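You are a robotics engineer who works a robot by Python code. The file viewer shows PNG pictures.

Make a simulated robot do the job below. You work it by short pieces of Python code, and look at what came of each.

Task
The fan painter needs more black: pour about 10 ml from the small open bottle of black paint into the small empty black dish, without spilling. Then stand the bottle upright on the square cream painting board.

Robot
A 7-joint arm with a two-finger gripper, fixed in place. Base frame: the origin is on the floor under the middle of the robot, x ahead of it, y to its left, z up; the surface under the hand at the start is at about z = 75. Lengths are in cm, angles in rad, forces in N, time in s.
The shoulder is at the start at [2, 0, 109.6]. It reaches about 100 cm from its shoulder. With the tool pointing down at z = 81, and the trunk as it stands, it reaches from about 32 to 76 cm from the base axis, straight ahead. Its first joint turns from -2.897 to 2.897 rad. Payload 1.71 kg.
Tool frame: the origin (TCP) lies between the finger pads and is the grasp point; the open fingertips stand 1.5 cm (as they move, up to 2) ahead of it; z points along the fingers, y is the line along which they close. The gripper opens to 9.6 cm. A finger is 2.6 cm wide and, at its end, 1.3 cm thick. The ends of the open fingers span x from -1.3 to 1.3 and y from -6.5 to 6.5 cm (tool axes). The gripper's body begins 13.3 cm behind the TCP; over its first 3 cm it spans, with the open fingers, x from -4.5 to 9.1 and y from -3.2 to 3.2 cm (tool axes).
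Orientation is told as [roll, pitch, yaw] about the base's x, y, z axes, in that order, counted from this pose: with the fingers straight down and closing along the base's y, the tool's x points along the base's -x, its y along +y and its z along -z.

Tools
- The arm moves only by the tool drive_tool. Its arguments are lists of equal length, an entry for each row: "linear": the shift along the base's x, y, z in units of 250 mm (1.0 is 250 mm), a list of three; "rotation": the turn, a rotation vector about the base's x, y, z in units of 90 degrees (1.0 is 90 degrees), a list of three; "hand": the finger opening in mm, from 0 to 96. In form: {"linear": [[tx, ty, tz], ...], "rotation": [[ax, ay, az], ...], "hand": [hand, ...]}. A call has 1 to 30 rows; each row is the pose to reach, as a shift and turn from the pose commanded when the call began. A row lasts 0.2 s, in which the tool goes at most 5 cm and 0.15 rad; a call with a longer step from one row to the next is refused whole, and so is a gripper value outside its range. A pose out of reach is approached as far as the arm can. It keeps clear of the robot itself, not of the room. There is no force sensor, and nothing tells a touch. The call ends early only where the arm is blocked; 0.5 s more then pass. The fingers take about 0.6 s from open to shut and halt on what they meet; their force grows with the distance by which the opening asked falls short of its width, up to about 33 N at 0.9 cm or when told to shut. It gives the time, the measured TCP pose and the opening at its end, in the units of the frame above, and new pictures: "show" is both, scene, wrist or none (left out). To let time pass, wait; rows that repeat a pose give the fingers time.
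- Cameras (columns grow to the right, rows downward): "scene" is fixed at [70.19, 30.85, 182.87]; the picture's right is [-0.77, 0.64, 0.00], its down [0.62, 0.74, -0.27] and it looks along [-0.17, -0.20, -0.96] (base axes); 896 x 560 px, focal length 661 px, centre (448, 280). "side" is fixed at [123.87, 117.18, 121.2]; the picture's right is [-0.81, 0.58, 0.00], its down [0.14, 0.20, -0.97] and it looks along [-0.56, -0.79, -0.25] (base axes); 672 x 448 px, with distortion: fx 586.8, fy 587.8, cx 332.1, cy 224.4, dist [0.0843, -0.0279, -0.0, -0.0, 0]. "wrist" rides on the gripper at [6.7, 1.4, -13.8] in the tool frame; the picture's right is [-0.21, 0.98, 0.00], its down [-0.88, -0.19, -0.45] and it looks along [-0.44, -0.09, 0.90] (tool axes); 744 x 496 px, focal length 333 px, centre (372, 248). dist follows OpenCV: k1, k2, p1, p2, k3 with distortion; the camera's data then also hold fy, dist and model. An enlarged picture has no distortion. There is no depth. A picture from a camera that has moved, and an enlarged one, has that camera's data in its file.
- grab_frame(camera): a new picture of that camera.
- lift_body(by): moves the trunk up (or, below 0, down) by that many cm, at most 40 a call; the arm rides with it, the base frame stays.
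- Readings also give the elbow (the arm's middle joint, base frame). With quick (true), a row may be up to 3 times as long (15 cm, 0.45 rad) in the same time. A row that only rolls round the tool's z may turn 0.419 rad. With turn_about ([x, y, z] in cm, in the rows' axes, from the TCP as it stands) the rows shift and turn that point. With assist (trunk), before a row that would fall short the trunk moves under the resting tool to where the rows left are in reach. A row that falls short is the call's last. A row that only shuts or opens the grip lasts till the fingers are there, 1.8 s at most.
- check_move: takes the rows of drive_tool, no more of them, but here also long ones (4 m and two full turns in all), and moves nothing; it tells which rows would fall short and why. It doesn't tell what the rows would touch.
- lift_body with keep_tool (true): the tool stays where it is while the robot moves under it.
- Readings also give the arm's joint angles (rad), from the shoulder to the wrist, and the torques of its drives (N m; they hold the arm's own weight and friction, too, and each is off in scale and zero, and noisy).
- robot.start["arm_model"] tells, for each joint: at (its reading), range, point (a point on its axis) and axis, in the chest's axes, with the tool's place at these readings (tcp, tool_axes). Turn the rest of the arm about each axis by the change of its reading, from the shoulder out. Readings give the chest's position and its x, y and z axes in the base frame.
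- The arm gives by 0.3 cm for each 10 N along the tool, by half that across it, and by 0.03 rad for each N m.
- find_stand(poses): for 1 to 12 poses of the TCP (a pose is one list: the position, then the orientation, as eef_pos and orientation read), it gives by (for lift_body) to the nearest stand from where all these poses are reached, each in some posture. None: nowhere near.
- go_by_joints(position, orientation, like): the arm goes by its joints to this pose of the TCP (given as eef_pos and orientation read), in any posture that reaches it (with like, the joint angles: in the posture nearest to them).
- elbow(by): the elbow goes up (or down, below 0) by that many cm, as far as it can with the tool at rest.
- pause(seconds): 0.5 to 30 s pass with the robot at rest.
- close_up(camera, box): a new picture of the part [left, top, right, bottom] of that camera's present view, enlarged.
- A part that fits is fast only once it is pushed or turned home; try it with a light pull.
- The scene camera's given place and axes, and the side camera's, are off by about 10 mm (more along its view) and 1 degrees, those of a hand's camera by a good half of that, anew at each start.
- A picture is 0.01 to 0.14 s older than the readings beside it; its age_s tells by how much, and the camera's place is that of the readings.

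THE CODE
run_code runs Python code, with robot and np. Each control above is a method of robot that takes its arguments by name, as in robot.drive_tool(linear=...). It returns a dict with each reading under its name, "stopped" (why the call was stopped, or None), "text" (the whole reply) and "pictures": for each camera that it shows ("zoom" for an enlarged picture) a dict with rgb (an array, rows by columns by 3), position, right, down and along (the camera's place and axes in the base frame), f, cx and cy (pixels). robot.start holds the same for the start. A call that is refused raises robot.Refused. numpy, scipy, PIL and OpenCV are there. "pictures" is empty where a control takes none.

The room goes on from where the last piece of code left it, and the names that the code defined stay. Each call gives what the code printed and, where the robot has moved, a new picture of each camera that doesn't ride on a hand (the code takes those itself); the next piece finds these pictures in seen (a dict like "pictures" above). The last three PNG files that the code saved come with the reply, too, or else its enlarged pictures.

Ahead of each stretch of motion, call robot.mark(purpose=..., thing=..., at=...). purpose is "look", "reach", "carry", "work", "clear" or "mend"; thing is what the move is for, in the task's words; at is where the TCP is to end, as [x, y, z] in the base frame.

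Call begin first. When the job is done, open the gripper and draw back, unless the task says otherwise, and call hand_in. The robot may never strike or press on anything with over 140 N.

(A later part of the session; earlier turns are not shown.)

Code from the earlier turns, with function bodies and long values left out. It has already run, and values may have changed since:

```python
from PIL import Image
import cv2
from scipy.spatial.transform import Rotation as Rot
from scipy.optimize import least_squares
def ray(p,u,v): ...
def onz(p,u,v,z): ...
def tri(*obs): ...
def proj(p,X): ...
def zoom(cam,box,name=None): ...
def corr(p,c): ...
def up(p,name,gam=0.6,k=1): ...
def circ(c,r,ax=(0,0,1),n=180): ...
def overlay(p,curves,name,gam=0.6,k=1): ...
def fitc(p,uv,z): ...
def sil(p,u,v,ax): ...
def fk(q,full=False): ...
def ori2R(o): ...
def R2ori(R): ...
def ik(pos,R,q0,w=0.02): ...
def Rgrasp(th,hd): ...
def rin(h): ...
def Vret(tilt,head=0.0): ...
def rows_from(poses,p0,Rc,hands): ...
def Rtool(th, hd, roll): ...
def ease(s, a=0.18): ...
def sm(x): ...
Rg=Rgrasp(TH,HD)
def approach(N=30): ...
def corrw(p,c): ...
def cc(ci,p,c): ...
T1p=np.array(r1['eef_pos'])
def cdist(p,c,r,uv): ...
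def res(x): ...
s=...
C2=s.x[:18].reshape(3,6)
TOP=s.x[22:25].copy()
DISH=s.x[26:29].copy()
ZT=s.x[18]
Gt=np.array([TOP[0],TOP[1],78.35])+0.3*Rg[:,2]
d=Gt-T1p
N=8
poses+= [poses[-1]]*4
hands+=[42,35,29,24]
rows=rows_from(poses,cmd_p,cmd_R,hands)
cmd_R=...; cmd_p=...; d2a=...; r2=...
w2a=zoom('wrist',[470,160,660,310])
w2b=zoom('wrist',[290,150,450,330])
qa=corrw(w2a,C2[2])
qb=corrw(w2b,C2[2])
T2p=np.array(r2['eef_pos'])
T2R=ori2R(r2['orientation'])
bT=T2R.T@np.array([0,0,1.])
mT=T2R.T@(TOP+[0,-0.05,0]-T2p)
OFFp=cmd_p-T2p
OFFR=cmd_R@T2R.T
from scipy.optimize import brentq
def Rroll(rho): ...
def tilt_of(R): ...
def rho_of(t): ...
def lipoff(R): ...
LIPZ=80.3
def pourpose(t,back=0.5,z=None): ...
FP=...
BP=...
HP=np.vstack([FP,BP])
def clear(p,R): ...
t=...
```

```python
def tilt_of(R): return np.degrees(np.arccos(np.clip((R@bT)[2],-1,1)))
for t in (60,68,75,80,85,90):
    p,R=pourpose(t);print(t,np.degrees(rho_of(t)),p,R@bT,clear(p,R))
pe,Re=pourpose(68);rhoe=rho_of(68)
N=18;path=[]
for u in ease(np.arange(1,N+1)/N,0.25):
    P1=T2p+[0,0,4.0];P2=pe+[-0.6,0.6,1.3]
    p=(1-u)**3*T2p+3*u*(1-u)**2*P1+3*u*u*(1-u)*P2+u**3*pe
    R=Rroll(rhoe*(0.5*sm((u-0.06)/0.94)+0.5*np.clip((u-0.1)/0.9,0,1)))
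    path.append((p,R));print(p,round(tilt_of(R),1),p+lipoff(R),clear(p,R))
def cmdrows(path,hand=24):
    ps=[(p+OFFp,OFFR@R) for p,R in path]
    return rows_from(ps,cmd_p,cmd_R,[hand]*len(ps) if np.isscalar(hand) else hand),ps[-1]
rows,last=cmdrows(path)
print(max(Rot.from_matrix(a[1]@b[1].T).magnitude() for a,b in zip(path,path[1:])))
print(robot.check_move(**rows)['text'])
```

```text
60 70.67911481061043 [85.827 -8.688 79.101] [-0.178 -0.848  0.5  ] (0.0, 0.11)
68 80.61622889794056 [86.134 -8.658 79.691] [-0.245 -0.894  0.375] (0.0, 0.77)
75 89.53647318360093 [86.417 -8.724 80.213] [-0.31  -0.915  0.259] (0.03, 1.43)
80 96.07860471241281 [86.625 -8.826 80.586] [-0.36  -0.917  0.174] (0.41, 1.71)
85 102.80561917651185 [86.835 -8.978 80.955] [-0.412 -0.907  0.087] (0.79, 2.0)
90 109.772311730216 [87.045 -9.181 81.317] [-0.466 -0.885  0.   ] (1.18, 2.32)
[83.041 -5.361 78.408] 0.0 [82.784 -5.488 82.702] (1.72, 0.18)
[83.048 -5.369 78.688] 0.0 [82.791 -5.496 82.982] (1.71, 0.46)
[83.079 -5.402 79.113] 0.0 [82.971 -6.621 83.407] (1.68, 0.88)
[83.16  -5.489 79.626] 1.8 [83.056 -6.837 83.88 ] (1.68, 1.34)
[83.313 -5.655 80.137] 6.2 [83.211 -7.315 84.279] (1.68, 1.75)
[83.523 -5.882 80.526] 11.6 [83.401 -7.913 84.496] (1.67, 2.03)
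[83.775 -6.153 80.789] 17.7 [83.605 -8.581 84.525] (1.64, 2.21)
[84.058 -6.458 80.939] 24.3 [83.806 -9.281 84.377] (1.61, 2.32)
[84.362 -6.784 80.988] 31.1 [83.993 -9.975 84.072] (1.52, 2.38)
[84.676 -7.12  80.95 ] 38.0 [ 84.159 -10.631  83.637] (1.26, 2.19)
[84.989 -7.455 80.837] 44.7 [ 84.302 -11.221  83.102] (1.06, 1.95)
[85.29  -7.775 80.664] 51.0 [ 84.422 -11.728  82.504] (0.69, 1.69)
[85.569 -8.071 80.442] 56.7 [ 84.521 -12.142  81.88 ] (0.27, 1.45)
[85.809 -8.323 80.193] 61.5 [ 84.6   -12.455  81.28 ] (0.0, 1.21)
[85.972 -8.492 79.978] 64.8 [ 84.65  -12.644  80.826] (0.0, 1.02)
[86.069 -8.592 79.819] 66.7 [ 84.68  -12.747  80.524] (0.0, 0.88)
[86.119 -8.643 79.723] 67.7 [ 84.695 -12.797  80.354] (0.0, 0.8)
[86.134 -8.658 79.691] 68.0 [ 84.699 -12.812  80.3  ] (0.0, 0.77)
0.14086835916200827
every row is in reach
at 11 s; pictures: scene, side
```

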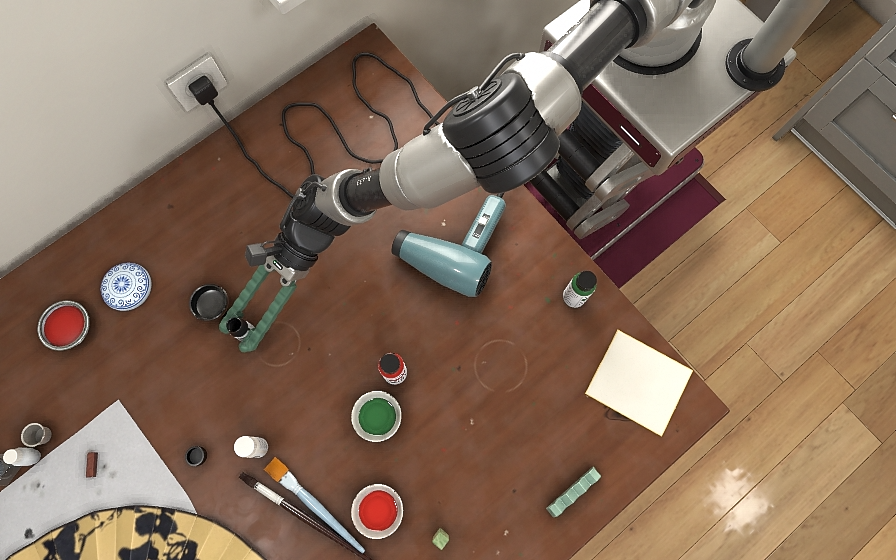

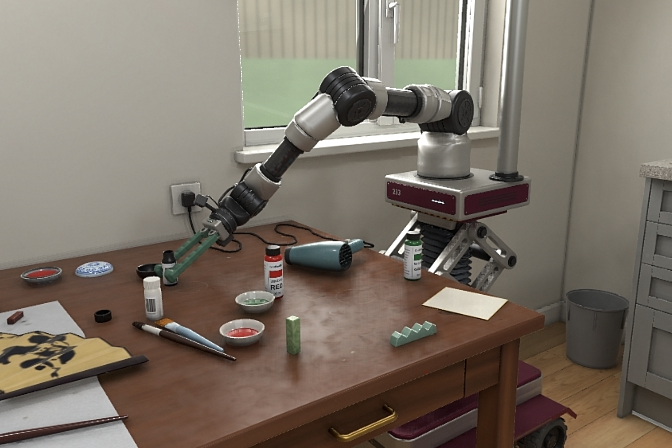

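```python
def pourpose(t,back=0.6,ztcp=81.2):
    R=Rroll(rho_of(t));b=R@bT;h=b[:2]/np.linalg.norm(b[:2])
    p=np.r_[DISH[:2]-back*h-lipoff(R)[:2],ztcp];return p,R
for t in (60,68,75,80,85,90):
    p,R=pourpose(t);print(t,p,p+lipoff(R),clear(p,R))
pe,Re=pourpose(68);rhoe=rho_of(68)
N=19;path=[]
for u in ease(np.arange(1,N+1)/N,0.25):
    P1=T2p+[0,0,3.6];P2=pe+[-0.8,0.9,0.3]
    p=(1-u)**3*T2p+3*u*(1-u)**2*P1+3*u*u*(1-u)*P2+u**3*pe
    R=Rroll(rhoe*(0.5*sm((u-0.06)/0.94)+0.5*np.clip((u-0.1)/0.9,0,1)))
    path.append((p,R))
cl=np.array([clear(*a) for a in path]);print(cl.T)
rows,last=cmdrows(path)
t=robot.check_move(**rows)['text'];print(t)
def state(r):
    p=np.array(r['eef_pos']);R=ori2R(r['orientation']);print('t',r['time'],'tcp',p,'tilt',round(tilt_of(R),2),'lip',p+lipoff(R),'clear',clear(p,R),'w',r['width'],r['stopped']);return p,R
if 'every row is in reach' in t and cl[:,0].min()>0.7:
    robot.mark(purpose='carry',thing='small open bottle of black paint',at=[float(x) for x in pe])
    r=robot.drive_tool(**rows,show='wrist');print(r['text']);r3=r
    cmd_p,cmd_R=last;state(r)
    w3=r['pictures']['wrist'];Image.fromarray(w3['rgb']).save('a.png')
    w3a=zoom('wrist',[290,0,620,220]);up(w3a,'b.png',0.55,2)
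    d3a=zoom('side',[115,225,205,295],'c.png')
```

```text
60 [85.847 -8.59  81.2  ] [ 84.69  -12.707  82.399] (0.77, 2.21)
68 [86.161 -8.562 81.2  ] [ 84.726 -12.715  81.809] (0.65, 2.28)
75 [86.45  -8.629 81.2  ] [ 84.76  -12.726  81.287] (0.76, 2.42)
80 [86.661 -8.733 81.2  ] [ 84.786 -12.736  80.914] (0.88, 2.32)
85 [86.876 -8.887 81.2  ] [ 84.815 -12.748  80.545] (1.02, 2.24)
90 [87.092 -9.093 81.2  ] [ 84.847 -12.763  80.183] (1.17, 2.21)
[[1.72 1.71 1.69 1.67 1.69 1.71 1.73 1.75 1.79 1.72 1.57 1.47 1.33 1.07
  0.88 0.76 0.69 0.66 0.65]
 [0.16 0.39 0.74 1.16 1.56 1.88 2.14 2.35 2.53 2.61 2.53 2.46 2.4  2.35
  2.32 2.3  2.29 2.28 2.28]]
every row is in reach
at 11 s; pictures: scene, side
```

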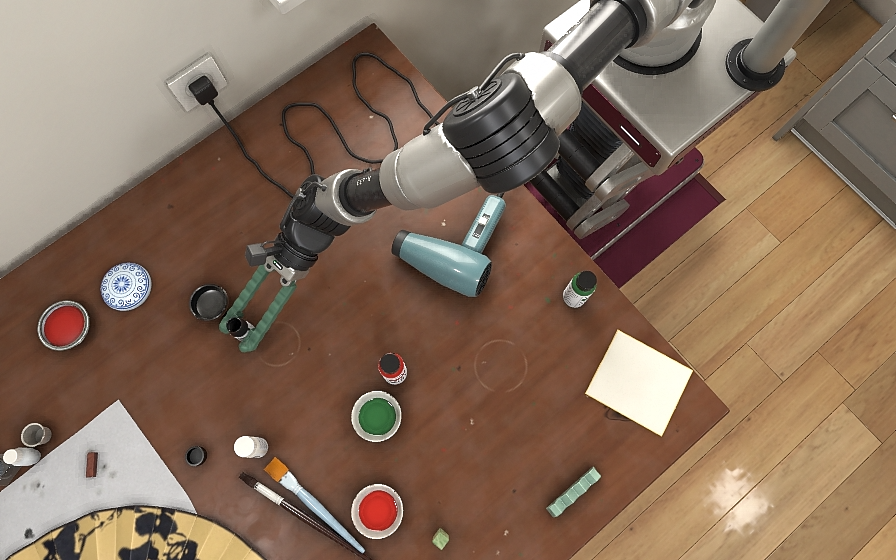

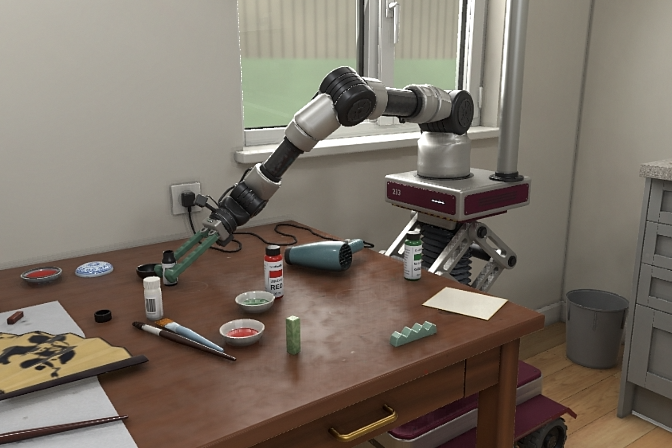

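```python
ZP=81.35
pe,Re=pourpose(68,ztcp=ZP)
N=19;path=[]
for u in ease(np.arange(1,N+1)/N,0.25):
    P1=T2p+[0,0,3.6];P2=pe+[-0.8,0.9,0.2]
    p=(1-u)**3*T2p+3*u*(1-u)**2*P1+3*u*u*(1-u)*P2+u**3*pe
    R=Rroll(rhoe*(0.5*sm((u-0.06)/0.94)+0.5*np.clip((u-0.1)/0.9,0,1)))
    path.append((p,R))
cl=np.array([clear(*a) for a in path]);print(cl.min(0))
rows,last=cmdrows(path)
t=robot.check_move(**rows)['text'];print(t)
if 'every row is in reach' in t and cl[:,0].min()>0.65:
    robot.mark(purpose='carry',thing='small open bottle of black paint',at=[float(x) for x in pe])
    r=robot.drive_tool(**rows,show='wrist');print(r['text']);r3=r
    cmd_p,cmd_R=last;state(r)
    w3=r['pictures']['wrist'];Image.fromarray(w3['rgb']).save('a.png')
    w3a=zoom('wrist',[290,0,620,220]);up(w3a,'b.png',0.55,2)
    d3a=zoom('side',[115,225,205,295],'c.png')
```

```text
[0.77 0.16]
every row is in reach
time: 14.9
eef_pos: [86.19, -8.51, 81.2]
orientation: [-1.036, 0.138, 1.795]
width: 2.71
joint angles: [0.154, 1.203, -0.065, 1.314, -0.653, -0.52, -1.253]
joint torques: [0.02, -30.18, -0.73, -6.79, 0.32, -1.19, 0.03]
elbow: [40.28, -6.25, 120.38]
joints allow a turn about the tool's z of: [6.283, -3.316]
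trunk travel left (down, up): [-17.5, 21.1]
chest position: [1.9, 0.06, 109.45]
chest axes: [[0.9999, -0.0002, -0.0168], [0.0001, 1.0, -0.0001], [0.0168, 0.0001, 0.9999]]
t 14.9 tcp [86.19 -8.51 81.2 ] tilt 68.14 lip [ 84.783 -12.674  81.8  ] clear (0.7, 2.28) w 2.71 None
at 17 s; pictures: scene, side, a.png, b.png, c.png
```

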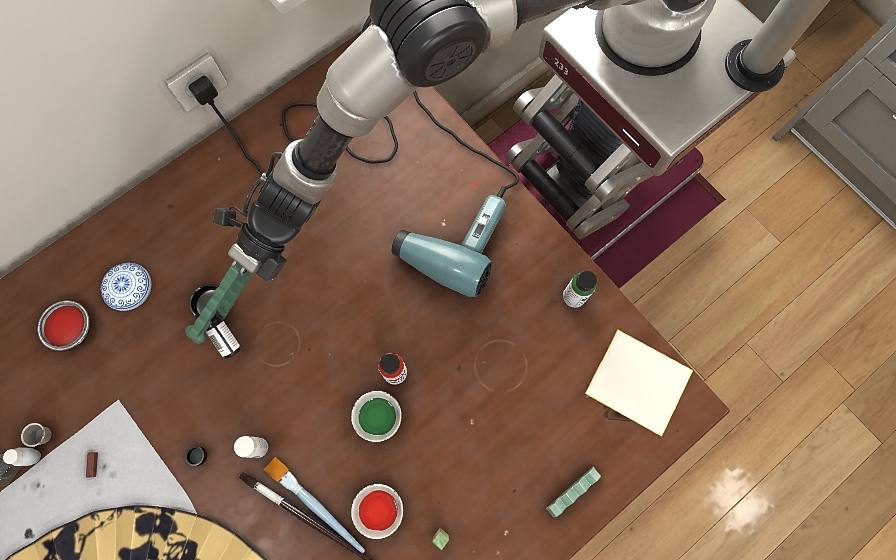

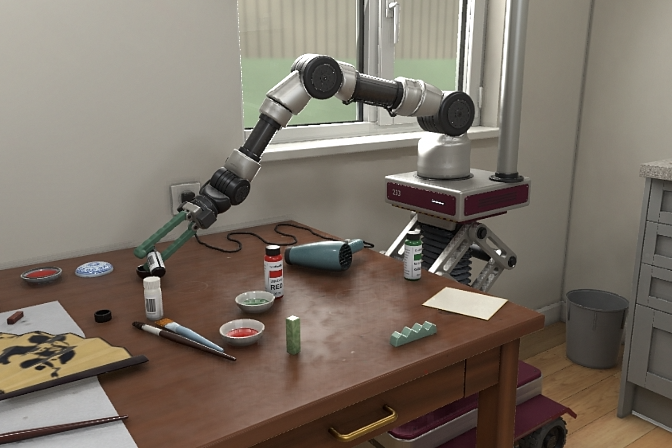

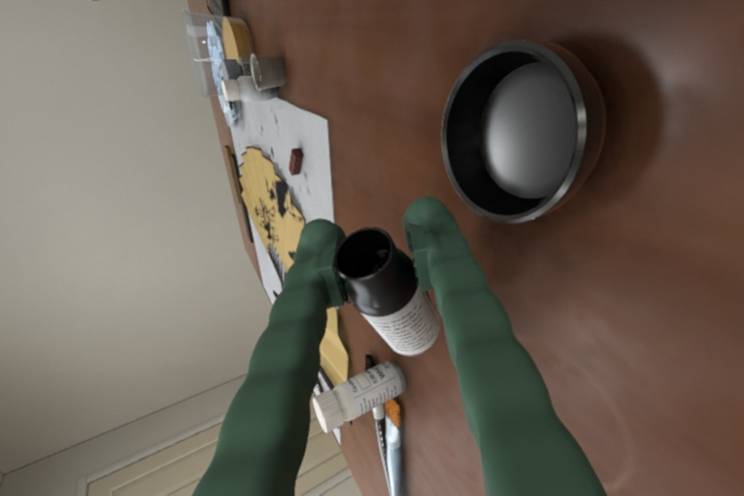

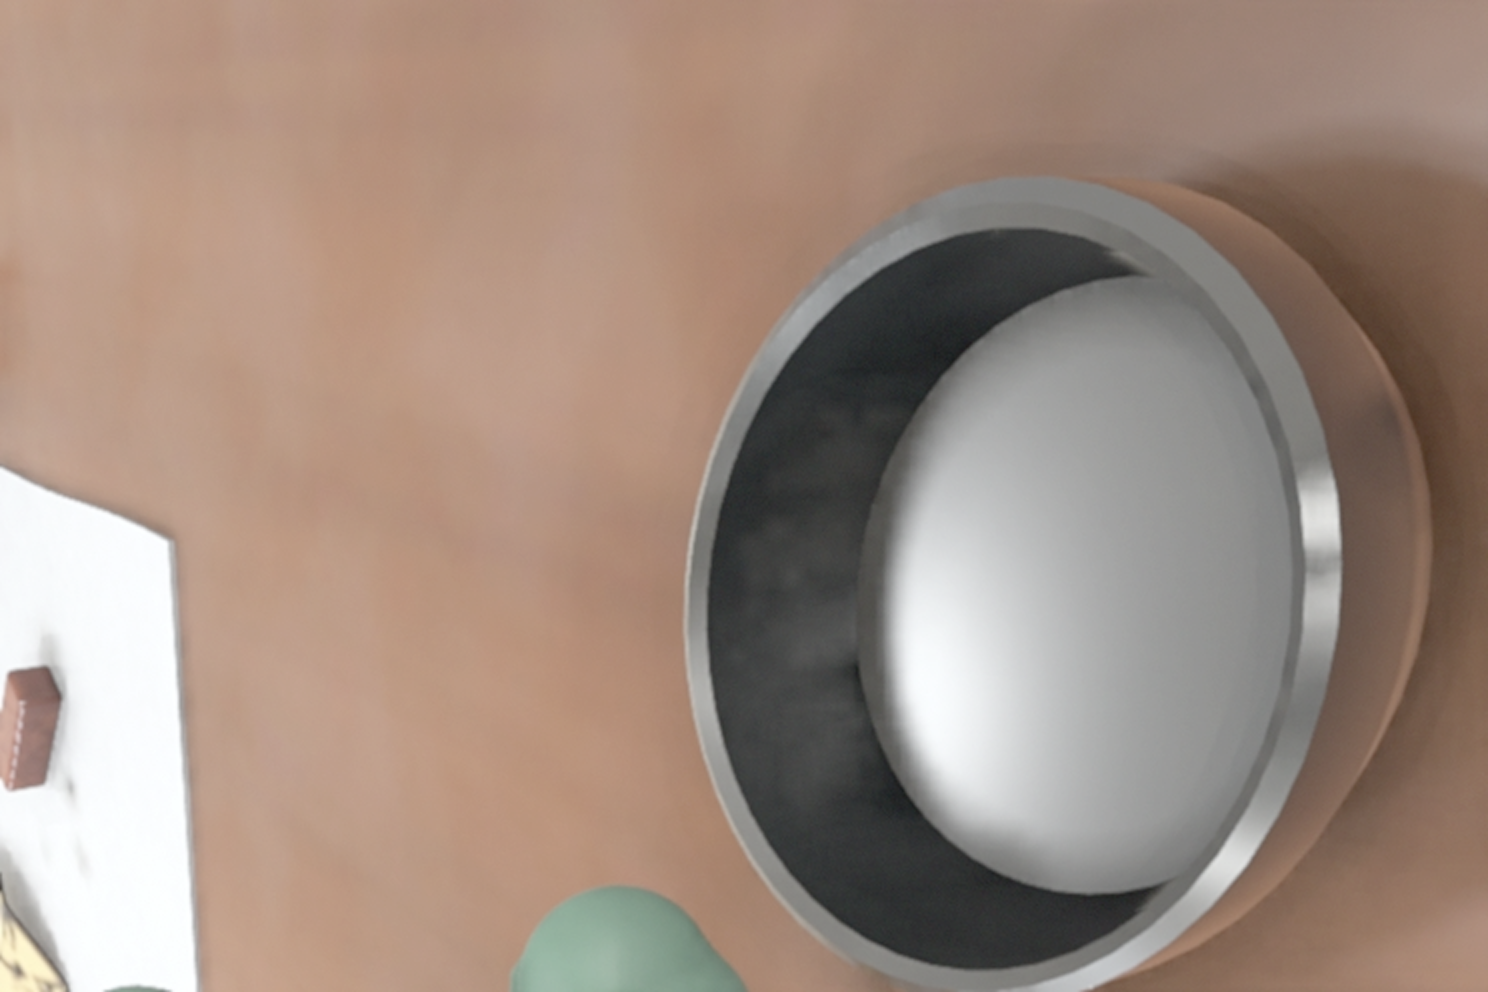

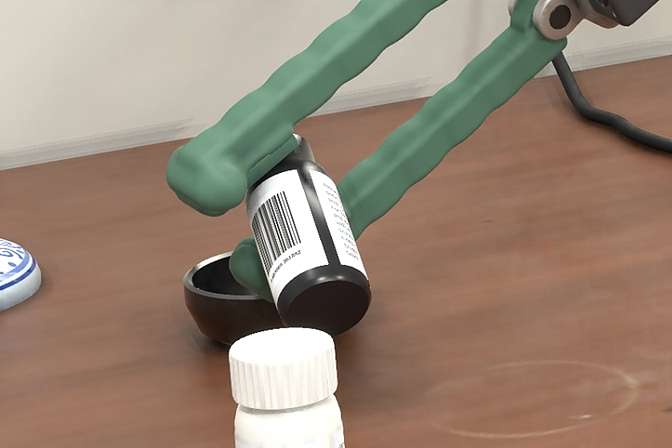

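```python
w3b=zoom('wrist',[290,190,490,370]);up(w3b,'a.png',0.55,2)
s3a=zoom('scene',[170,275,290,370]);up(s3a,'b.png',0.7,1)
d3b=zoom('side',[125,232,185,287]);up(d3b,'c.png',0.7,2)
```

```text
at 22 s; pictures: a.png, b.png, c.png
```

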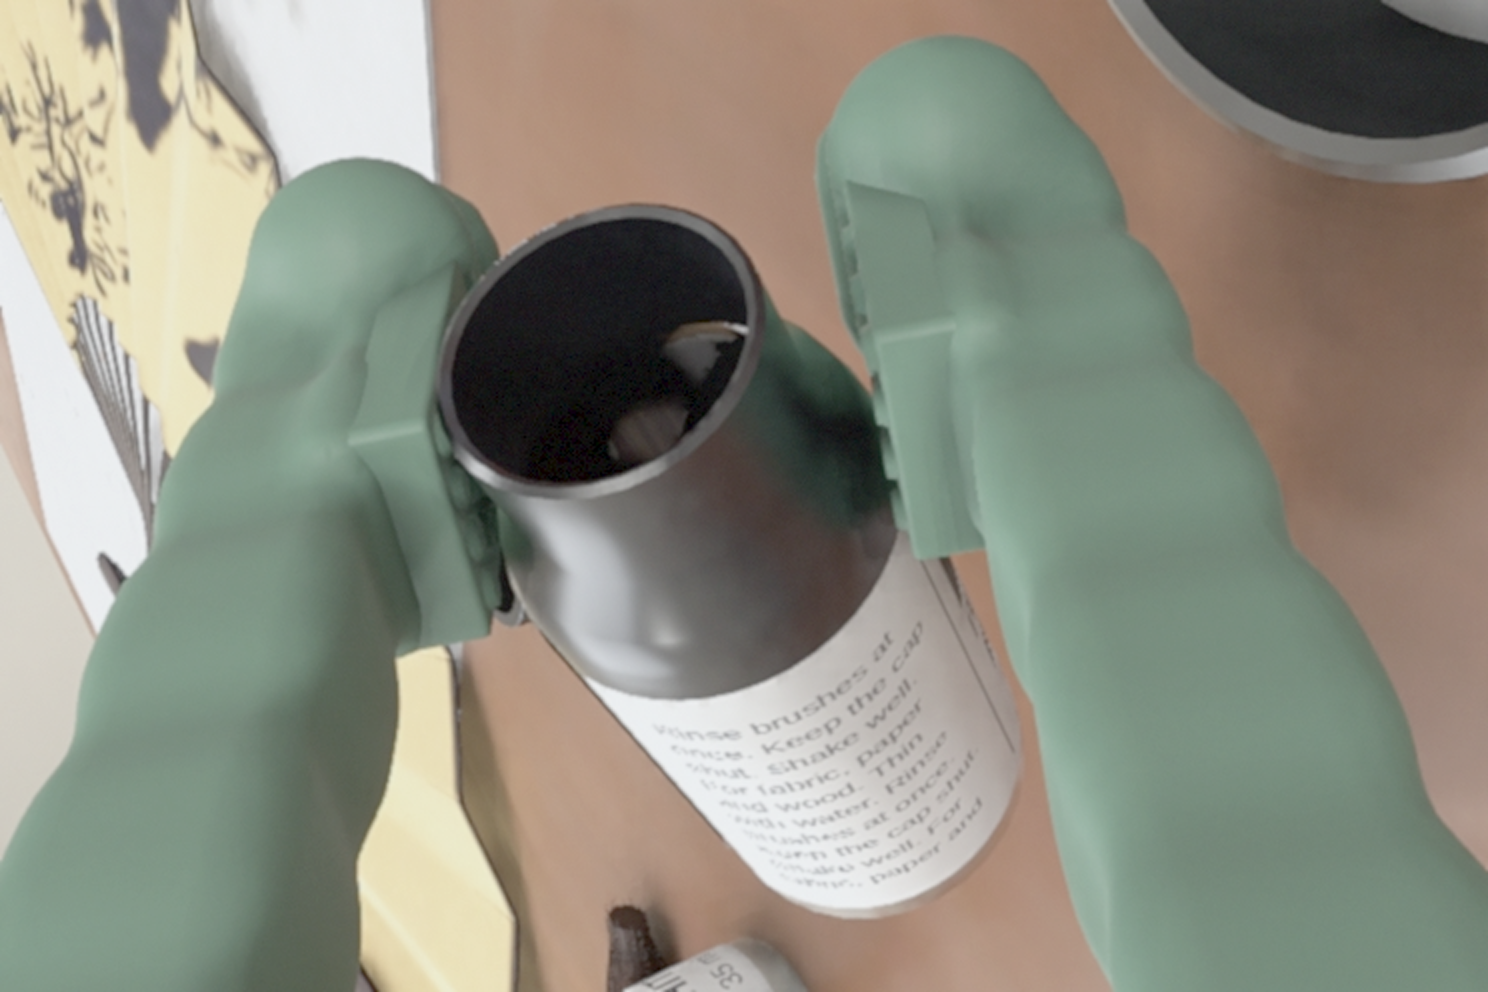

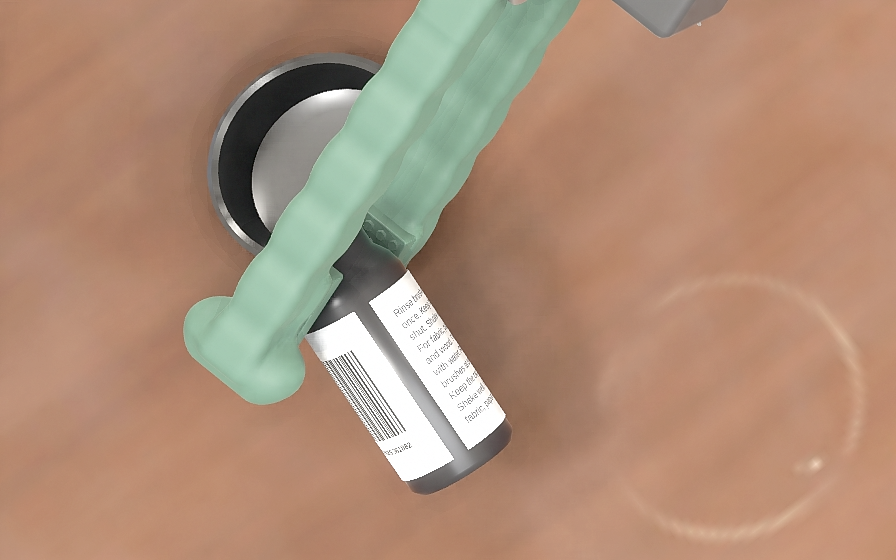

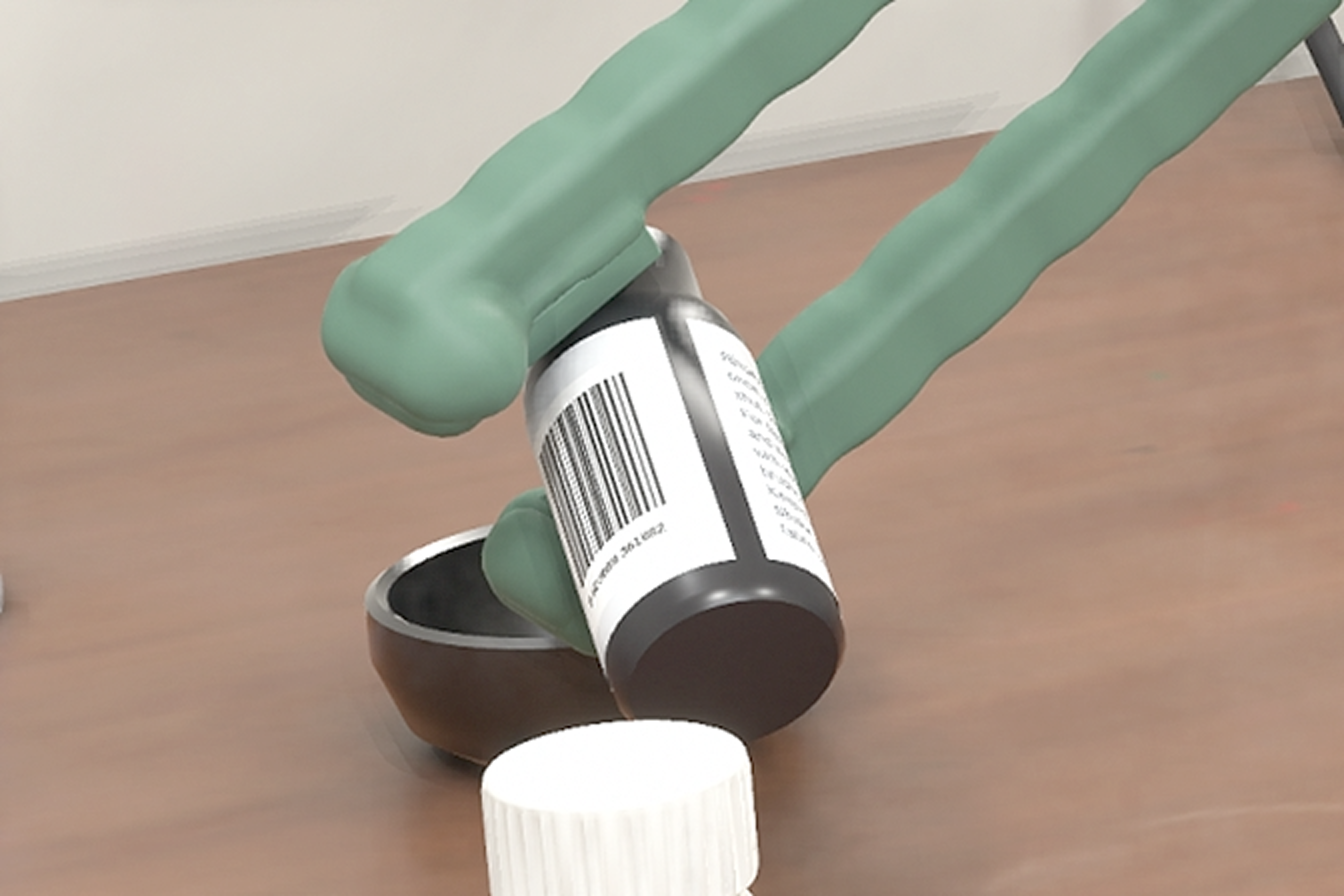

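```python
T3p=np.array(r3['eef_pos']);T3R=ori2R(r3['orientation'])
def cdist2(p,c,r,ax,uv):
    cu=proj(p,circ(c,r,ax,n=241));out=[]
    for u in uv:
        u=np.array(u,float);d=np.linalg.norm(cu-u,axis=1);i=min(d.argmin(),239);t=cu[i+1]-cu[i];n=np.array([t[1],-t[0]])/np.linalg.norm(t)
        out.append((u-cu[i])@n)
    return out
def fitbottle(obs,m0,b0):
    def f(x):
        m=x[:3];b=x[3:6]/np.linalg.norm(x[3:6]);r=[100*(np.linalg.norm(x[3:6])-1)]
        for p,h,rad,uv,w in obs: r+=[d*w for d in cdist2(p,m-h*b,rad,b,uv)]
        return np.array(r)
    s=least_squares(f,np.r_[m0,b0],loss='soft_l1',max_nfev=40);return s.x[:3],s.x[3:6]/np.linalg.norm(s.x[3:6]),s.fun
h2=lambda L:[(u/2,v/2) for u,v in L]
qw=corrw(w3b,C2[2]);qs=corr(s3a,C2[0]);qd=corr(d3b,C2[1])
obs=[(qw,0,1.168,h2([(437,385),(635,204),(763,310),(565,498)]),1),
(qw,2.3,1.55,h2([(590,680),(680,699),(800,660),(870,590),(898,535)]),1),
(qw,7.03,1.55,h2([(775,890),(860,909),(960,865),(1015,780)]),1),
(qs,2.3,1.55,[(308,333),(358,312),(369,300),(408,267)],.5),(qs,7.03,1.55,[(403,481),(454,459),(468,449),(507,417)],.5),
(qd,2.3,1.55,h2([(570,347),(657,317),(686,319),(740,338)]),.5),(qd,7.03,1.55,h2([(605,650),(660,592),(735,561),(766,559),(830,595)]),.5)]
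b0=T3R@bT;b0=b0+[0,0,0.15];b0/=np.linalg.norm(b0)
m3,b3,fun=fitbottle(obs,T3p+T3R@(mT-2.2*bT),b0)
print(np.round(fun,1));print('mouth',m3,'axis',b3,'tilt',np.degrees(np.arccos(b3[2])),'bottom',m3-7.55*b3)
mT3=T3R.T@(m3-T3p);bT3=T3R.T@b3;print('tool frame: mouth',mT3,'axis',bT3,'was',mT,bT)
for h in (1.25,1.65,2.0,2.3,2.8,3.3): print(h,mT3-h*bT3)
overlay(qw,[circ(m3-h*b3,r,b3,60) for h,r in[(0,1.168),(2.3,1.55),(7.03,1.55)]],'a.png',0.55,1)
overlay(qs,[circ(m3-h*b3,r,b3,40) for h,r in[(0,1.168),(2.3,1.55),(7.03,1.55)]],'b.png',0.7,1)
```

```text
[ 0.   2.8  2.7  0.4 -0.8  0.1  0.6  0.9  1.  -0.3 -0.4 -0.6  0.8  0.1
  1.3  0.3  2.5 -2.  -0.1  2.2  2.6 -0.6 -0.1 -0.4 -0.7  0.1 -0.2 -1.7
 -0.4  0.1 -0.7]
mouth [85.177 -9.689 82.531] axis [-0.115 -0.876  0.468] tilt 62.102323101707896 bottom [86.044 -3.073 78.998]
tool frame: mouth [ 1.099 -0.388 -1.682] axis [ 0.885 -0.144 -0.442] was [ 3.576  0.094 -2.394] [ 0.864  0.001 -0.503]
1.25 [-0.008 -0.207 -1.129]
1.65 [-0.362 -0.15  -0.953]
2.0 [-0.672 -0.099 -0.798]
2.3 [-0.937 -0.056 -0.665]
2.8 [-1.38   0.016 -0.444]
3.3 [-1.823  0.088 -0.223]
at 22 s; pictures: a.png, b.png
```

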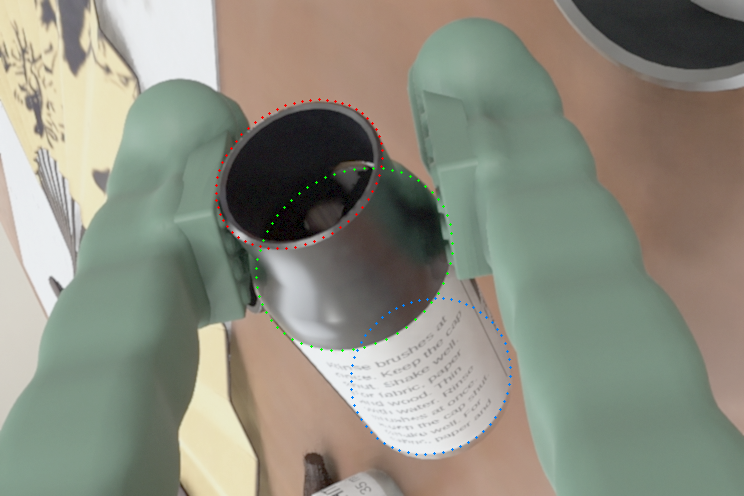

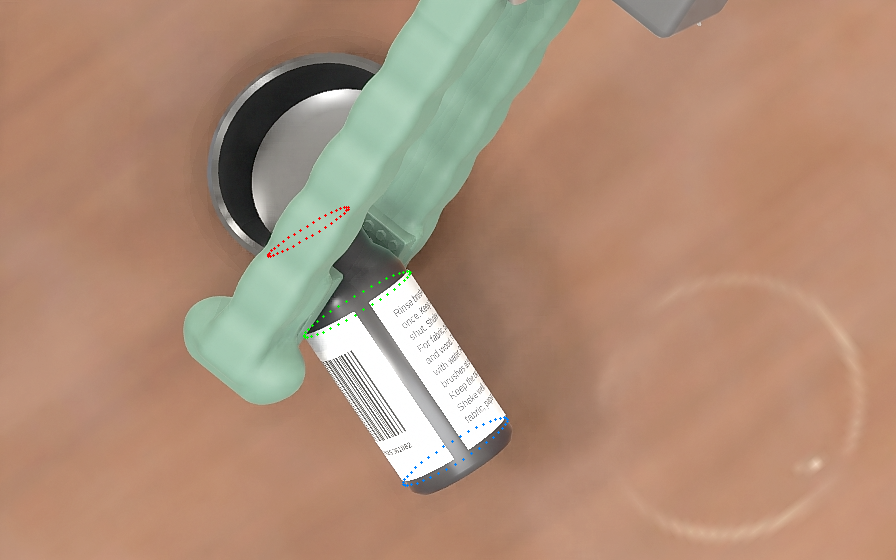

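```python
def warp_to(src,dst):
    k=dst['f']/src['f']
    M=np.array([[k,0,dst['cx']-k*src['cx']+0.5*k-0.5],[0,k,dst['cy']-k*src['cy']+0.5*k-0.5]])
    return cv2.warpAffine(src['rgb'],M,dst['rgb'].shape[1::-1],flags=cv2.INTER_CUBIC)
def shift(a,b,box):
    x0,y0,x1,y1=box;g=lambda im:cv2.GaussianBlur(cv2.cvtColor(im,cv2.COLOR_RGB2GRAY).astype(np.float32),(0,0),1.5)
    W=np.eye(2,3,dtype=np.float32)
    cv2.findTransformECC(g(a)[y0:y1,x0:x1],g(b)[y0:y1,x0:x1],W,cv2.MOTION_TRANSLATION);return W[:,2]
A=warp_to(w3,w3b);B=w3b['rgb']
print('wrist finger',shift(A,B,(400,10,580,120)),'label low',shift(A,B,(370,380,500,470)),'label top',shift(A,B,(300,280,440,370)),'mouth',shift(A,B,(260,90,400,170)))
A=warp_to(d3a,d3b);B=d3b['rgb']
print('side finger',shift(A,B,(150,110,250,230)),'label',shift(A,B,(275,180,400,320)))
# joint path for a plain roll back
q3=np.array(r3['joint angles']);p3f,R3f=fk(q3);print(p3f,T3p)
dP=T3p-p3f;dR=T3R@R3f.T
BPof=lambda m,b:np.vstack([circ(m-h*b,r,b,24) for h,r in[(0,1.17),(1.2,1.17),(1.7,1.42)]+[(h,1.56) for h in np.arange(2.2,7.3,0.5)]+[(7.55,1.35)]])
HP=np.vstack([FP,BPof(mT3,bT3)]);print(clear(T3p,T3R))
def align(a,b):
    v=np.cross(a,b);return Rot.from_rotvec(v/np.linalg.norm(v)*np.arctan2(np.linalg.norm(v),a@b)).as_matrix()
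for rho in (-50,-60,-70,-72,-75,-80):
    R=T3R@Rot.from_rotvec([0,0,np.radians(rho)]).as_matrix();print(rho,R@bT3)
```

```text
wrist finger [ 0.638 -0.276] label low [ 0.928 -0.773] label top [1.353 0.101] mouth [-0.121 -0.91 ]
side finger [ 0.128 -0.281] label [ 0.006 -0.323]
[84.933 -8.628 82.808] [86.19 -8.51 81.2 ]
(0.7, 2.28)
-50 [ 0.086 -0.321  0.943]
-60 [ 0.087 -0.169  0.982]
-70 [ 0.074 -0.014  0.997]
-72 [0.07  0.017 0.997]
-75 [0.062 0.063 0.996]
-80 [0.047 0.14  0.989]
at 22 s; pictures: none, as the robot has not moved
```

```python
Rfix=Rot.from_rotvec([0,0.0166,0]).as_matrix()
def fk2(q):
    p,R=fk(q);return Rfix@p,Rfix@R
p3f,R3f=fk2(q3);dP=T3p-p3f;dR=T3R@R3f.T;print(dP,Rot.from_matrix(dR).as_rotvec())
def fk3(q):
    p,R=fk2(q);return p+dP,dR@R
def ik3(pos,R,q0): return ik(Rfix.T@(pos-dP),Rfix.T@dR.T@R,q0)
R4=T3R@Rot.from_rotvec([0,0,np.radians(-71)]).as_matrix();R4=align(R4@bT3,np.array([0,0,1.]))@R4
p4=np.array([84.2,-5.1,ZT+7.55+0.45])-R4@mT3
q4_,e=ik3(p4,R4,q3);print(p4,R2ori(R4),q3,q4_,e)
cl=[]
for u in np.linspace(0,1,11):
    p,R=fk3(q3+u*(q4_-q3));cl.append(clear(p,R));print(round(u,1),p,round(np.degrees(np.arccos(min(1,(R@bT3)[2]))),1),cl[-1])
```

```text
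[-0.106  0.118 -0.187] [0.    0.001 0.001]
[85.221 -5.166 81.274] [-0.316  1.087  2.927] [ 0.154  1.203 -0.065  1.314 -0.653 -0.52  -1.253] [-0.203  1.293 -0.583  1.409 -0.449 -0.801 -2.179] 3.306310235077971e-05
0.0 [86.19 -8.51 81.2 ] 62.1 (0.7, 2.28)
0.1 [85.907 -8.164 80.567] 56.3 (0.35, 1.59)
0.2 [85.658 -7.847 80.072] 50.4 (0.21, 0.71)
0.3 [85.448 -7.552 79.718] 44.5 (0.2, -0.05)
0.4 [85.28  -7.267 79.506] 38.4 (0.3, -0.61)
0.5 [85.157 -6.983 79.439] 32.2 (0.56, -0.97)
0.6 [85.08  -6.688 79.516] 25.9 (0.97, -1.13)
0.7 [85.05  -6.37  79.739] 19.6 (1.31, -1.06)
0.8 [85.065 -6.019 80.107] 13.1 (1.72, -0.78)
0.9 [85.123 -5.621 80.619] 6.6 (2.16, -0.28)
1.0 [85.221 -5.166 81.274] 0.0 (2.96, 0.45)
at 22 s; pictures: none, as the robot has not moved
```

```python
q4_=q3+np.array([-0.042,-0.003,0,0,0,0,-1.2])
cl=[]
for u in np.linspace(0,1,11):
    p,R=fk3(q3+u*(q4_-q3));cl.append(clear(p,R));print(round(u,1),p,round(np.degrees(np.arccos(min(1,(R@bT3)[2]))),1),cl[-1])
p4,R4=fk3(q4_);print(p4,R2ori(R4),R4@bT3,p4+R4@(mT3-7.55*bT3))
# what the path does if the solver lands on a nearby posture
for d in (-0.15,0.15):
    qq=q4_.copy();qq[2]+=d;qq[0]+=0.7*d;qq,e=ik3(p4,R4,qq)
    print(qq,np.array([clear(*fk3(q3+u*(qq-q3))) for u in np.linspace(0,1,11)]).min(0))
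```

```text
0.0 [86.19 -8.51 81.2 ] 62.1 (0.7, 2.28)
0.1 [86.234 -8.164 81.224] 56.4 (0.97, 2.24)
0.2 [86.277 -7.817 81.249] 50.5 (1.29, 1.89)
0.3 [86.318 -7.471 81.273] 44.7 (1.67, 1.52)
0.4 [86.358 -7.124 81.297] 38.8 (1.95, 1.2)
0.5 [86.396 -6.777 81.322] 32.9 (2.23, 0.95)
0.6 [86.433 -6.429 81.347] 26.9 (2.38, 0.75)
0.7 [86.469 -6.082 81.371] 21.0 (2.55, 0.62)
0.8 [86.503 -5.734 81.396] 15.1 (2.79, 0.56)
0.9 [86.535 -5.386 81.421] 9.4 (3.08, 0.56)
1.0 [86.567 -5.038 81.446] 4.6 (3.43, 0.61)
[86.567 -5.038 81.446] [-0.345  1.008  2.924] [ 0.075 -0.031  0.997] [85.116 -4.819 75.764]
[ 0.062  1.205 -0.152  1.314 -0.663 -0.554 -2.368] [0.7  0.53]
[ 0.158  1.199  0.015  1.314 -0.638 -0.49  -2.536] [0.7  0.54]
at 22 s; pictures: none, as the robot has not moved
```

```python
q4_=q3+np.array([-0.042,-0.001,0,0,0,0,-1.2]);p4,R4=fk3(q4_);print(p4)
robot.mark(purpose='mend',thing='small open bottle of black paint',at=[float(x) for x in p4])
r=robot.go_by_joints(position=[float(x) for x in p4],orientation=[float(x) for x in R2ori(R4)],like=[float(x) for x in q4_]);print(r['text']);r4=r
w4=robot.grab_frame(camera='wrist')['pictures']['wrist']
w4b=zoom('wrist',[290,190,490,370]);up(w4b,'a.png',0.55,2)
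s4a=zoom('scene',[170,275,290,370]);up(s4a,'b.png',0.7,1)
d4b=zoom('side',[125,237,190,292]);up(d4b,'c.png',0.7,2)
```

```text
[86.511 -5.032 81.281]
time: 24.0
eef_pos: [86.56, -5.01, 81.3]
orientation: [-0.346, 1.001, 2.92]
width: 2.71
joint angles: [0.073, 1.204, -0.129, 1.314, -0.663, -0.539, -2.384]
joint torques: [-0.35, -29.93, -1.3, -6.85, 0.39, -1.21, 0.12]
elbow: [40.79, -3.25, 120.47]
trunk travel left (down, up): [-17.5, 21.1]
chest position: [1.79, -0.02, 109.57]
chest axes: [[0.9999, -0.0001, -0.0167], [0.0001, 1.0, 0.0001], [0.0167, -0.0001, 0.9999]]
at 26 s; pictures: scene, side, a.png, b.png, c.png
```

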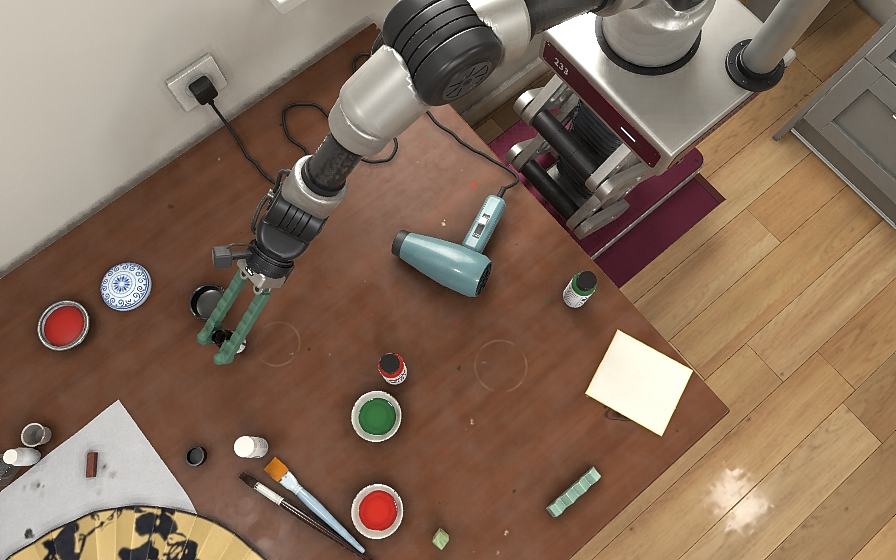

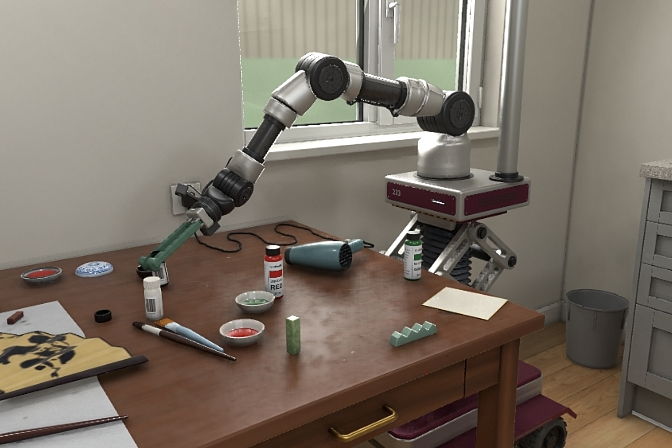

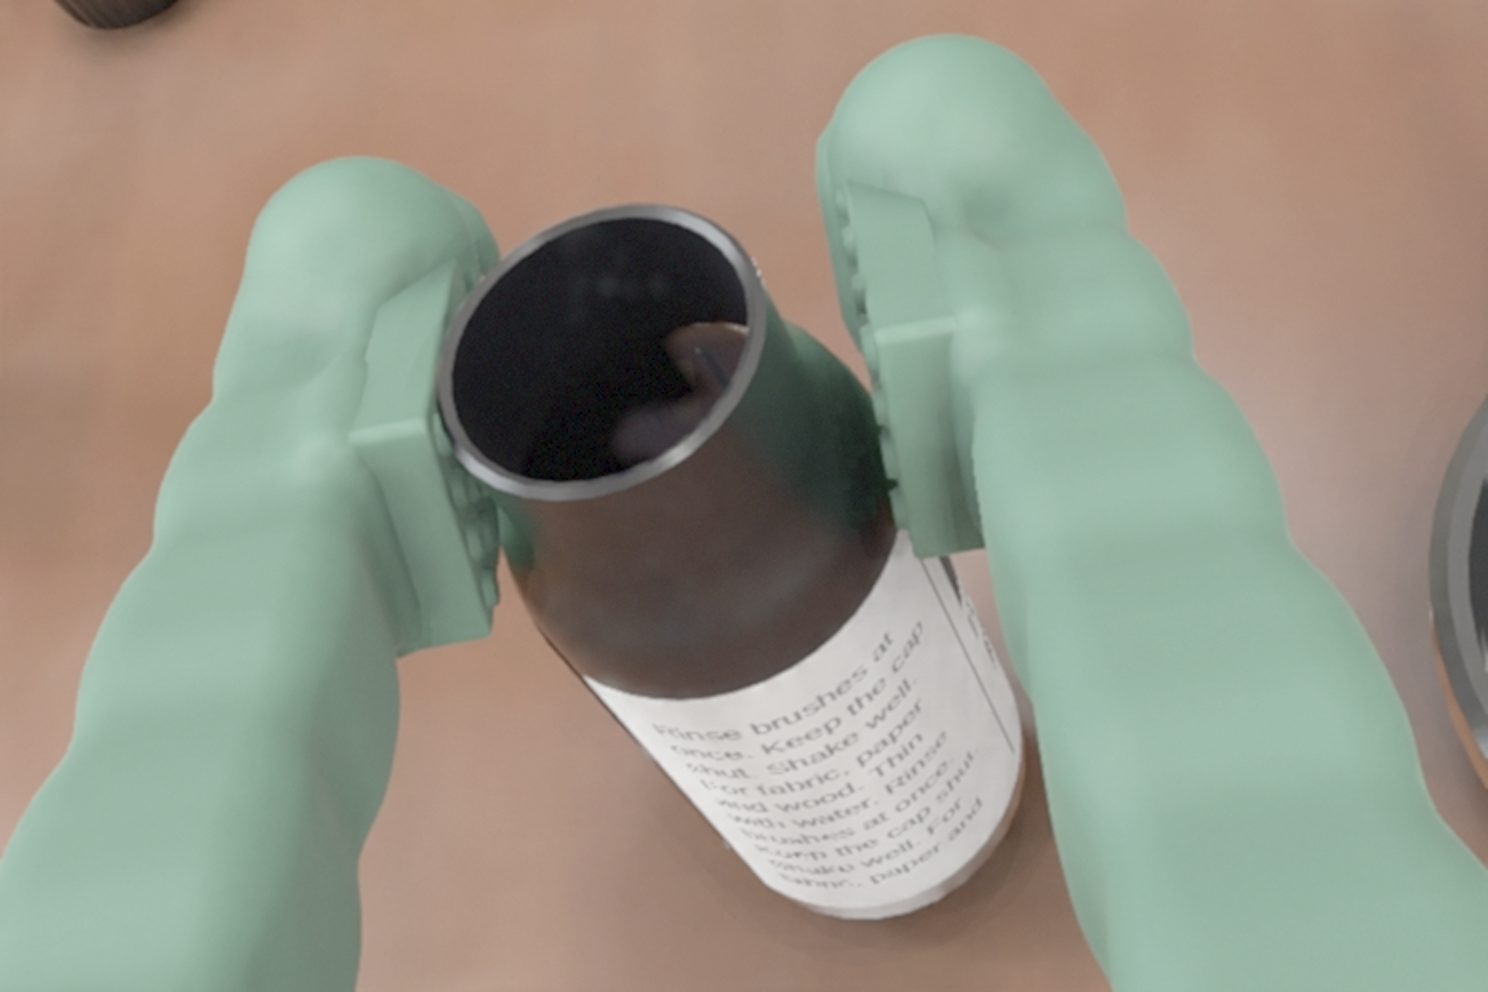

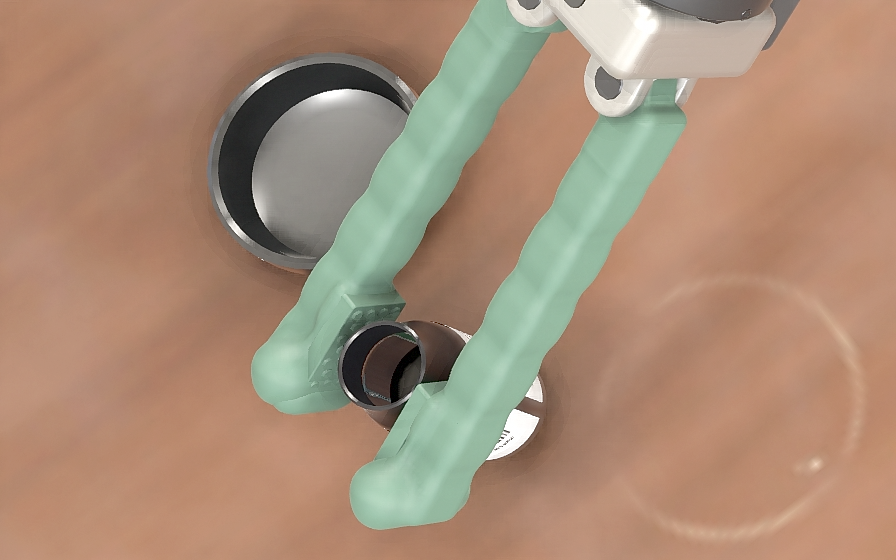

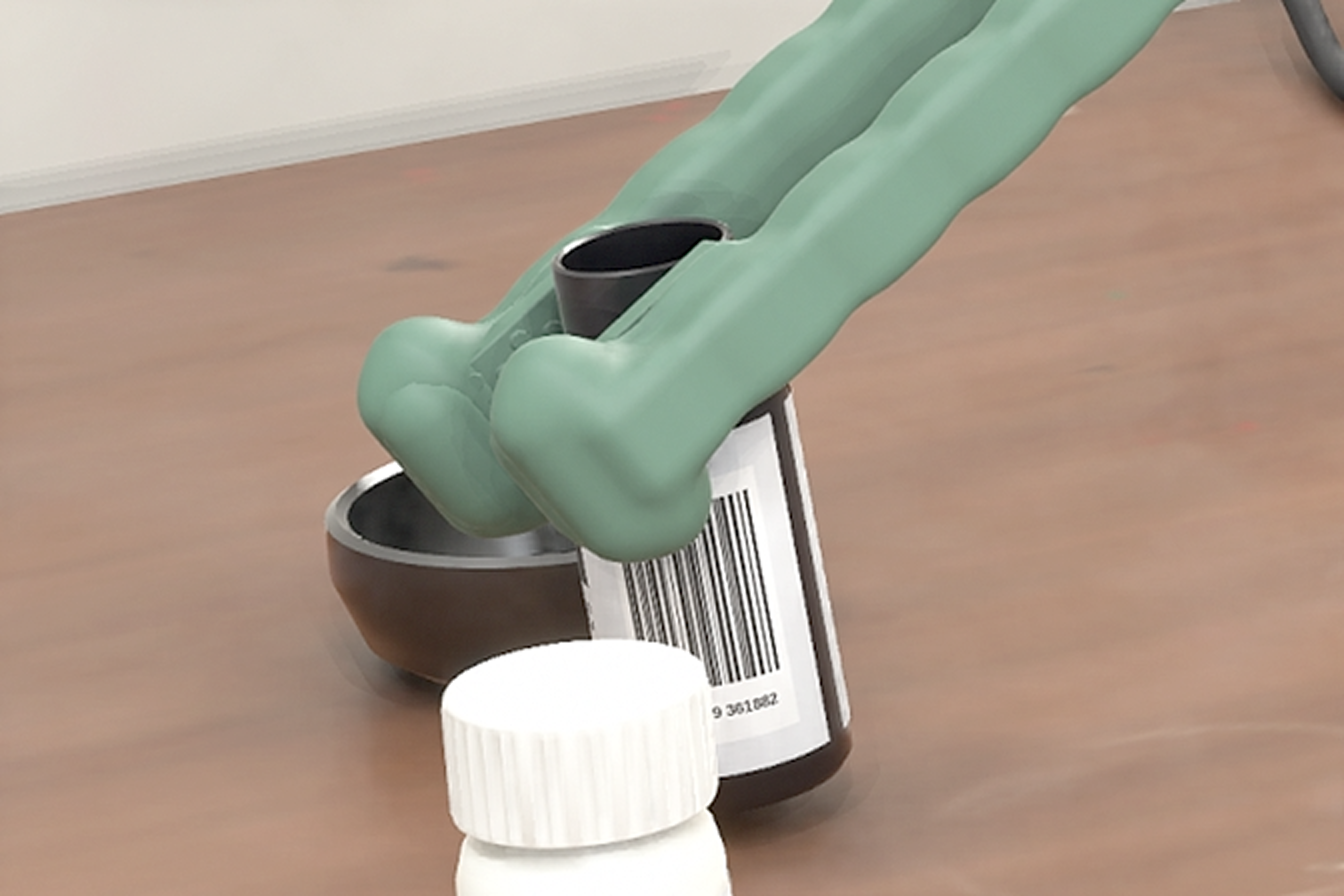

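```python
T4p=np.array(r4['eef_pos']);T4R=ori2R(r4['orientation'])
bot=T4p+T4R@(mT3-7.55*bT3);print('bottom',bot,'heading',np.degrees(np.arctan2(T4R[1,2],T4R[0,2])))
from scipy.spatial.transform import Slerp
def interp(a,b,us):
    S=Slerp([0,1],Rot.from_matrix([a[1],b[1]]));return [(a[0]+u*(b[0]-a[0]),S(min(1,u)).as_matrix()) for u in us]
R5=align(T4R@bT3,np.array([0,0,1.]))@T4R
BOT=np.array([bot[0]+0.2,bot[1],ZT-0.03]);p5=BOT-R5@(mT3-7.55*bT3)
R6=Rgrasp(30,8);p6=np.array([BOT[0],BOT[1],78.35])+0.3*R6[:,2]
path=interp((T4p,T4R),(p5,R5),[0.35,0.75,1.0,1.0])+[(p5,R5)]+interp((p5,R5),(p6,R6),[0.08,0.3,0.6,0.85,1.0])+[(p6,R6)]*3
hands=[19]*4+[48]*6+[41,33,0]
HP=np.array(FP)*[1,1,1]+np.sign(np.array(FP)[:,1:2])*[0,1.05,0];print([clear(*a) for a in path[4:10]])
cmd_p,cmd_R=T4p,T4R;OFFp=np.zeros(3);OFFR=np.eye(3)
rows,last=cmdrows(path,hands)
t=robot.check_move(**rows)['text'];print(t,p5,p6)
if 'every row is in reach' in t:
    robot.mark(purpose='mend',thing='small open bottle of black paint',at=[float(x) for x in p6])
    r=robot.drive_tool(**rows,show='wrist');print(r['text']);r6=r
    cmd_p,cmd_R=last
    w6=r['pictures']['wrist']
    w6b=zoom('wrist',[290,150,450,330]);up(w6b,'a.png',0.55,2)
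    s6a=zoom('scene',[170,275,290,370]);up(s6a,'b.png',0.7,1)
    d6b=zoom('side',[125,237,190,292]);up(d6b,'c.png',0.7,2)
```

```text
bottom [85.074 -4.776 75.629] heading 10.481585069473965
[(2.34, 3.11), (2.21, 2.94), (1.85, 2.48), (1.44, 1.86), (1.24, 1.34), (1.19, 1.03)]
every row is in reach [86.295 -4.822 80.794] [85.531 -4.74  78.2  ]
time: 32.6
eef_pos: [85.66, -4.84, 78.02]
orientation: [0.009, 1.052, -2.99]
width: 2.69
joint angles: [-0.014, 1.274, -0.251, 1.33, -0.506, -0.628, -2.608]
joint torques: [0.34, -29.33, -2.47, -6.36, 0.41, -1.14, 0.0]
elbow: [41.56, -0.44, 118.02]
joints allow a turn about the tool's z of: [6.283, -1.745]
trunk travel left (down, up): [-17.5, 21.1]
chest position: [1.85, -0.07, 109.69]
chest axes: [[0.9999, 0.0, -0.0168], [0.0, 1.0, 0.0], [0.0168, 0.0, 0.9999]]
at 33 s; pictures: scene, side, a.png, b.png, c.png
```

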